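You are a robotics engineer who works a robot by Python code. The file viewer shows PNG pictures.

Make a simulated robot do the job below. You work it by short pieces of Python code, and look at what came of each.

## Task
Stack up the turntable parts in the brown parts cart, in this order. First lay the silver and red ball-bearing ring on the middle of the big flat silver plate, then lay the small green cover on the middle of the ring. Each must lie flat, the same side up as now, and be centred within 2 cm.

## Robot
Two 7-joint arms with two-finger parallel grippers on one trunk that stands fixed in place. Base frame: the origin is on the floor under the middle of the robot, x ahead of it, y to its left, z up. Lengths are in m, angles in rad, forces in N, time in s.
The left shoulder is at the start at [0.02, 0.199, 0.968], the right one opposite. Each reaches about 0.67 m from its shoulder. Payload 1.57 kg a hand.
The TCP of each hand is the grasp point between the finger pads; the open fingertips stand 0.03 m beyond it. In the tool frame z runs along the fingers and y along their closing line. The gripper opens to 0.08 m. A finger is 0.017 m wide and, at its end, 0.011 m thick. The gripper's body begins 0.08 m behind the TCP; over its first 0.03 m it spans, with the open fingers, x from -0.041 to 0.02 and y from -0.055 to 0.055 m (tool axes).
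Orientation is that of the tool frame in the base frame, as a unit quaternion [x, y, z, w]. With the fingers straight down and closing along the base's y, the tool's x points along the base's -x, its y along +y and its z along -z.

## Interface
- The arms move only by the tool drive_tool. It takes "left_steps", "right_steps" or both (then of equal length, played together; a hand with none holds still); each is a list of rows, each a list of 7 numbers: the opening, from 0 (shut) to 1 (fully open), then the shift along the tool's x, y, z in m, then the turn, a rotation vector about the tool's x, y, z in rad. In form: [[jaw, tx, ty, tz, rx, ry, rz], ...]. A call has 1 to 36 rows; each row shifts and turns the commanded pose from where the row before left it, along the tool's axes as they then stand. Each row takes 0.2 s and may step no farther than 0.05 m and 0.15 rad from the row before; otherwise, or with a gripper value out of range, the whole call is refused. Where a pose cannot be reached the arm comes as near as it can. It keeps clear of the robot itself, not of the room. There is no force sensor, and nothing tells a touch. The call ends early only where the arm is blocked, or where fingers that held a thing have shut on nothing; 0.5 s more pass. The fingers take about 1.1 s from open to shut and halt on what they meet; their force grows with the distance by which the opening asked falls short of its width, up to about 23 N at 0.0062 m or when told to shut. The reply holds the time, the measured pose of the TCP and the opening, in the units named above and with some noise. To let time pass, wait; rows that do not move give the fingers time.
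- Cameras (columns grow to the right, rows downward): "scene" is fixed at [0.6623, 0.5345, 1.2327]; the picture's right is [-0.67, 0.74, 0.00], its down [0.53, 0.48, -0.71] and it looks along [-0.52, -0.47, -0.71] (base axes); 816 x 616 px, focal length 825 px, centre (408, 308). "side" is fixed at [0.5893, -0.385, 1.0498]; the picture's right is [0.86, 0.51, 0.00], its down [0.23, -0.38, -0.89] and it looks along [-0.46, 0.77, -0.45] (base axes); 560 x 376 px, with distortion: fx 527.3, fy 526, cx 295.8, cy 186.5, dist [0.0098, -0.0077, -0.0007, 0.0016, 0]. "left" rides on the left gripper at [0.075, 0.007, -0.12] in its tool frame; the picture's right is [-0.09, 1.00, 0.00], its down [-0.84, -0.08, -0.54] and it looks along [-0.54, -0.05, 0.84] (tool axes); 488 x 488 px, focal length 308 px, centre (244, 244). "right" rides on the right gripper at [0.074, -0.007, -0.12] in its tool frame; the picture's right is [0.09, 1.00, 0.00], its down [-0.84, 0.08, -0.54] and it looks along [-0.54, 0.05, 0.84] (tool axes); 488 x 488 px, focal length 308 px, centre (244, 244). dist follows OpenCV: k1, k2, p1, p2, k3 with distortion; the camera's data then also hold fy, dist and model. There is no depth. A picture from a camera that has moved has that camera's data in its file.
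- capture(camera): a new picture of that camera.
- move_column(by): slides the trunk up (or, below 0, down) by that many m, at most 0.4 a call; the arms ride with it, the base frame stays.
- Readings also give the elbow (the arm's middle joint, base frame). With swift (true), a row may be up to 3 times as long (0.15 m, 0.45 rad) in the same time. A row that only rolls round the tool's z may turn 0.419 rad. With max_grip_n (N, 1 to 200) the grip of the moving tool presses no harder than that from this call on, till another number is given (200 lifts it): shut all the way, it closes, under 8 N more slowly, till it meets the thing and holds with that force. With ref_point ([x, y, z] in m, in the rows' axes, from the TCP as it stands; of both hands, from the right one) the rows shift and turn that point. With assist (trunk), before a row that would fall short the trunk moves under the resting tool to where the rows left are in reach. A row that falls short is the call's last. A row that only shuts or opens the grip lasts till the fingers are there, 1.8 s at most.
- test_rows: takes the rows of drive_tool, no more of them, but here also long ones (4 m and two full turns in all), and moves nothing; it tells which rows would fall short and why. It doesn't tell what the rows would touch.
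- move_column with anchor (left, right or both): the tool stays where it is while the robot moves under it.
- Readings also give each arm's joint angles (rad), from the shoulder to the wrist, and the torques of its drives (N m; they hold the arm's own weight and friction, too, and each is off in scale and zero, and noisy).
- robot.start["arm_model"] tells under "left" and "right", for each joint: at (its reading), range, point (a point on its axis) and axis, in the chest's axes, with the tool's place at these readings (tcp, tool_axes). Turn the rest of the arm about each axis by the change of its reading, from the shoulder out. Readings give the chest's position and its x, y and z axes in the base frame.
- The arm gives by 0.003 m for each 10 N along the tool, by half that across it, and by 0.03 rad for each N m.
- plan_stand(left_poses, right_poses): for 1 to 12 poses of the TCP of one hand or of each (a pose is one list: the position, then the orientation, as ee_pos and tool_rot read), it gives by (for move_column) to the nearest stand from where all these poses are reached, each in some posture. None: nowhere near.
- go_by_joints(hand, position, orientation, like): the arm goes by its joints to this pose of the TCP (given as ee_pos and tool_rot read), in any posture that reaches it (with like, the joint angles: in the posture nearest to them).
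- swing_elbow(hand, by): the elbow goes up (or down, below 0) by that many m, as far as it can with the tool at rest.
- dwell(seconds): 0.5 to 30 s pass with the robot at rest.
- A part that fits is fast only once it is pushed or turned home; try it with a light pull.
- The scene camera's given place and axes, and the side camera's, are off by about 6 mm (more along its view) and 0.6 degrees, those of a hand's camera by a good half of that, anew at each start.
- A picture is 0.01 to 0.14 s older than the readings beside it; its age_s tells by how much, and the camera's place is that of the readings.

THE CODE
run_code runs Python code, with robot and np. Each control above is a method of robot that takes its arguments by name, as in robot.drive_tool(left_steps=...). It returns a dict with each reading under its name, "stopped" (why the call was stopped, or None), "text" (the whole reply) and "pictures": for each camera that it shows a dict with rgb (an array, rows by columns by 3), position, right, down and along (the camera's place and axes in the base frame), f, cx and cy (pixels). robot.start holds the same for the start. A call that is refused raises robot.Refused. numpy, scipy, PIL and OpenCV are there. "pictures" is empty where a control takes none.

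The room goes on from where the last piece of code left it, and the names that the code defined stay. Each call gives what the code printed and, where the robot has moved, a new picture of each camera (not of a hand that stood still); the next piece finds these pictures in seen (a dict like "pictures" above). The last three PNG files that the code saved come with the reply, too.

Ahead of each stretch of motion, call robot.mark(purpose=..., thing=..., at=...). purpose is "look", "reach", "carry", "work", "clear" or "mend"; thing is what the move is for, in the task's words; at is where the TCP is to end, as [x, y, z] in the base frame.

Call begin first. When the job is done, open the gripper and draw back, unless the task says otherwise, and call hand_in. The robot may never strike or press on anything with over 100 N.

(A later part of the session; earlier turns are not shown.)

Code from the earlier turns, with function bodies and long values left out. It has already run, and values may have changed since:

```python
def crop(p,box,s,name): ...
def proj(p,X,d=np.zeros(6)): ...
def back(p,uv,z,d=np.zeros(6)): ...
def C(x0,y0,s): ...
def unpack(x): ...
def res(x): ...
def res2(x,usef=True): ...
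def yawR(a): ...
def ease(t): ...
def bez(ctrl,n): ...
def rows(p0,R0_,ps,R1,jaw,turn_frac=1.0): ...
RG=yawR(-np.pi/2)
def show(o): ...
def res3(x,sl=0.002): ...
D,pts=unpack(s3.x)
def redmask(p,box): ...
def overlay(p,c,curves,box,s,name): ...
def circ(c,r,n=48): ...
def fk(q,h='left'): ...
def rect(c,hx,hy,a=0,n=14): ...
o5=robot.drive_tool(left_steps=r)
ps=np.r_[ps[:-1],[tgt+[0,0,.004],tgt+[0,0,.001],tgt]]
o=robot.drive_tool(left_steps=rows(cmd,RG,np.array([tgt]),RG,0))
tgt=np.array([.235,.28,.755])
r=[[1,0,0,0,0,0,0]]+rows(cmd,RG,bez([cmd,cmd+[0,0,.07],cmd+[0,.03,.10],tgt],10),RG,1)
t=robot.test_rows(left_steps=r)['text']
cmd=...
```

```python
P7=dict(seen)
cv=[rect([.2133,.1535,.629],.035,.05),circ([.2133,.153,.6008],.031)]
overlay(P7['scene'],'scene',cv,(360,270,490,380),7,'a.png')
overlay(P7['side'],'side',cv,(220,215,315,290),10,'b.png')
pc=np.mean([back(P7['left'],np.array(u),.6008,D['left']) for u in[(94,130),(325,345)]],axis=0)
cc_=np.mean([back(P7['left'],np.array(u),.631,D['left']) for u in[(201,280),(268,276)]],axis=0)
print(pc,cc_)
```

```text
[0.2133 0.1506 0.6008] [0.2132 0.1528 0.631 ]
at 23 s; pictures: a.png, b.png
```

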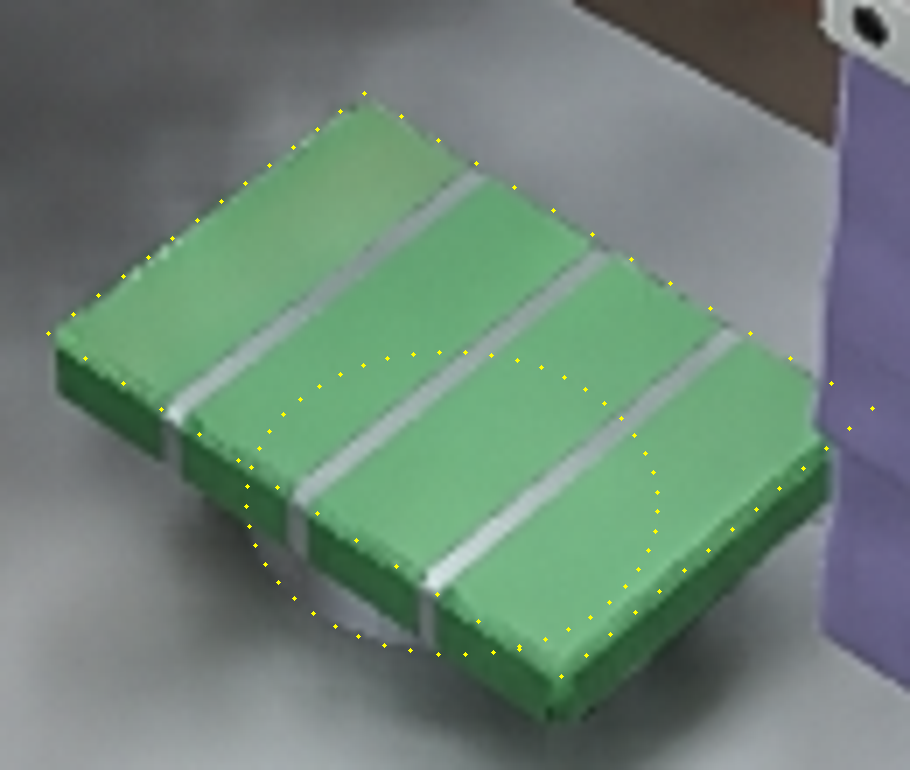

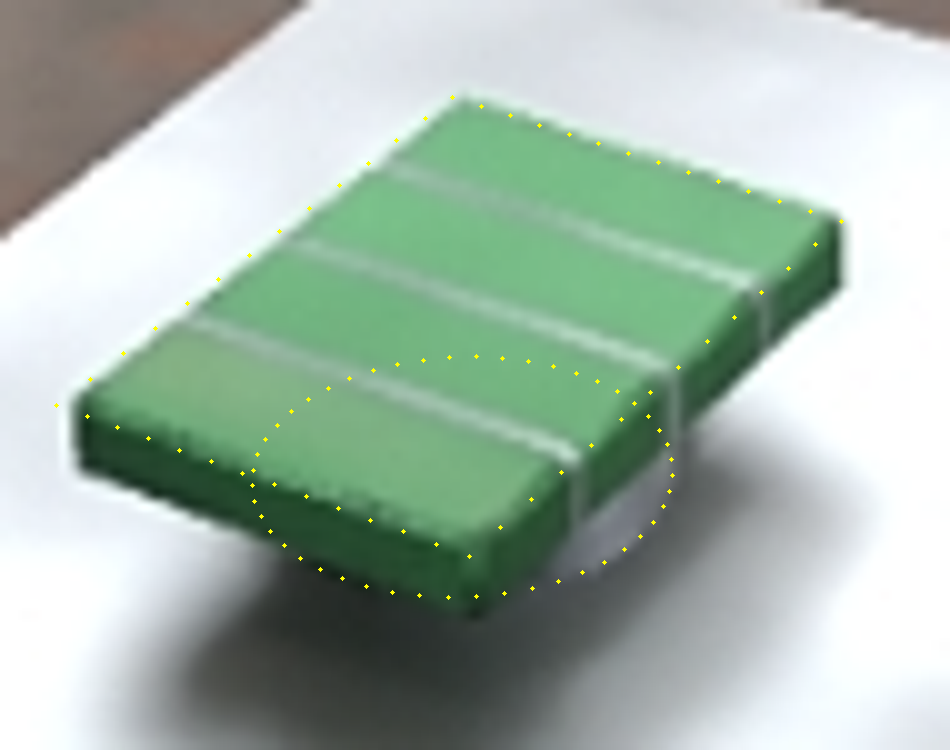

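Request:
hand_in()

```text
Handed in.
```

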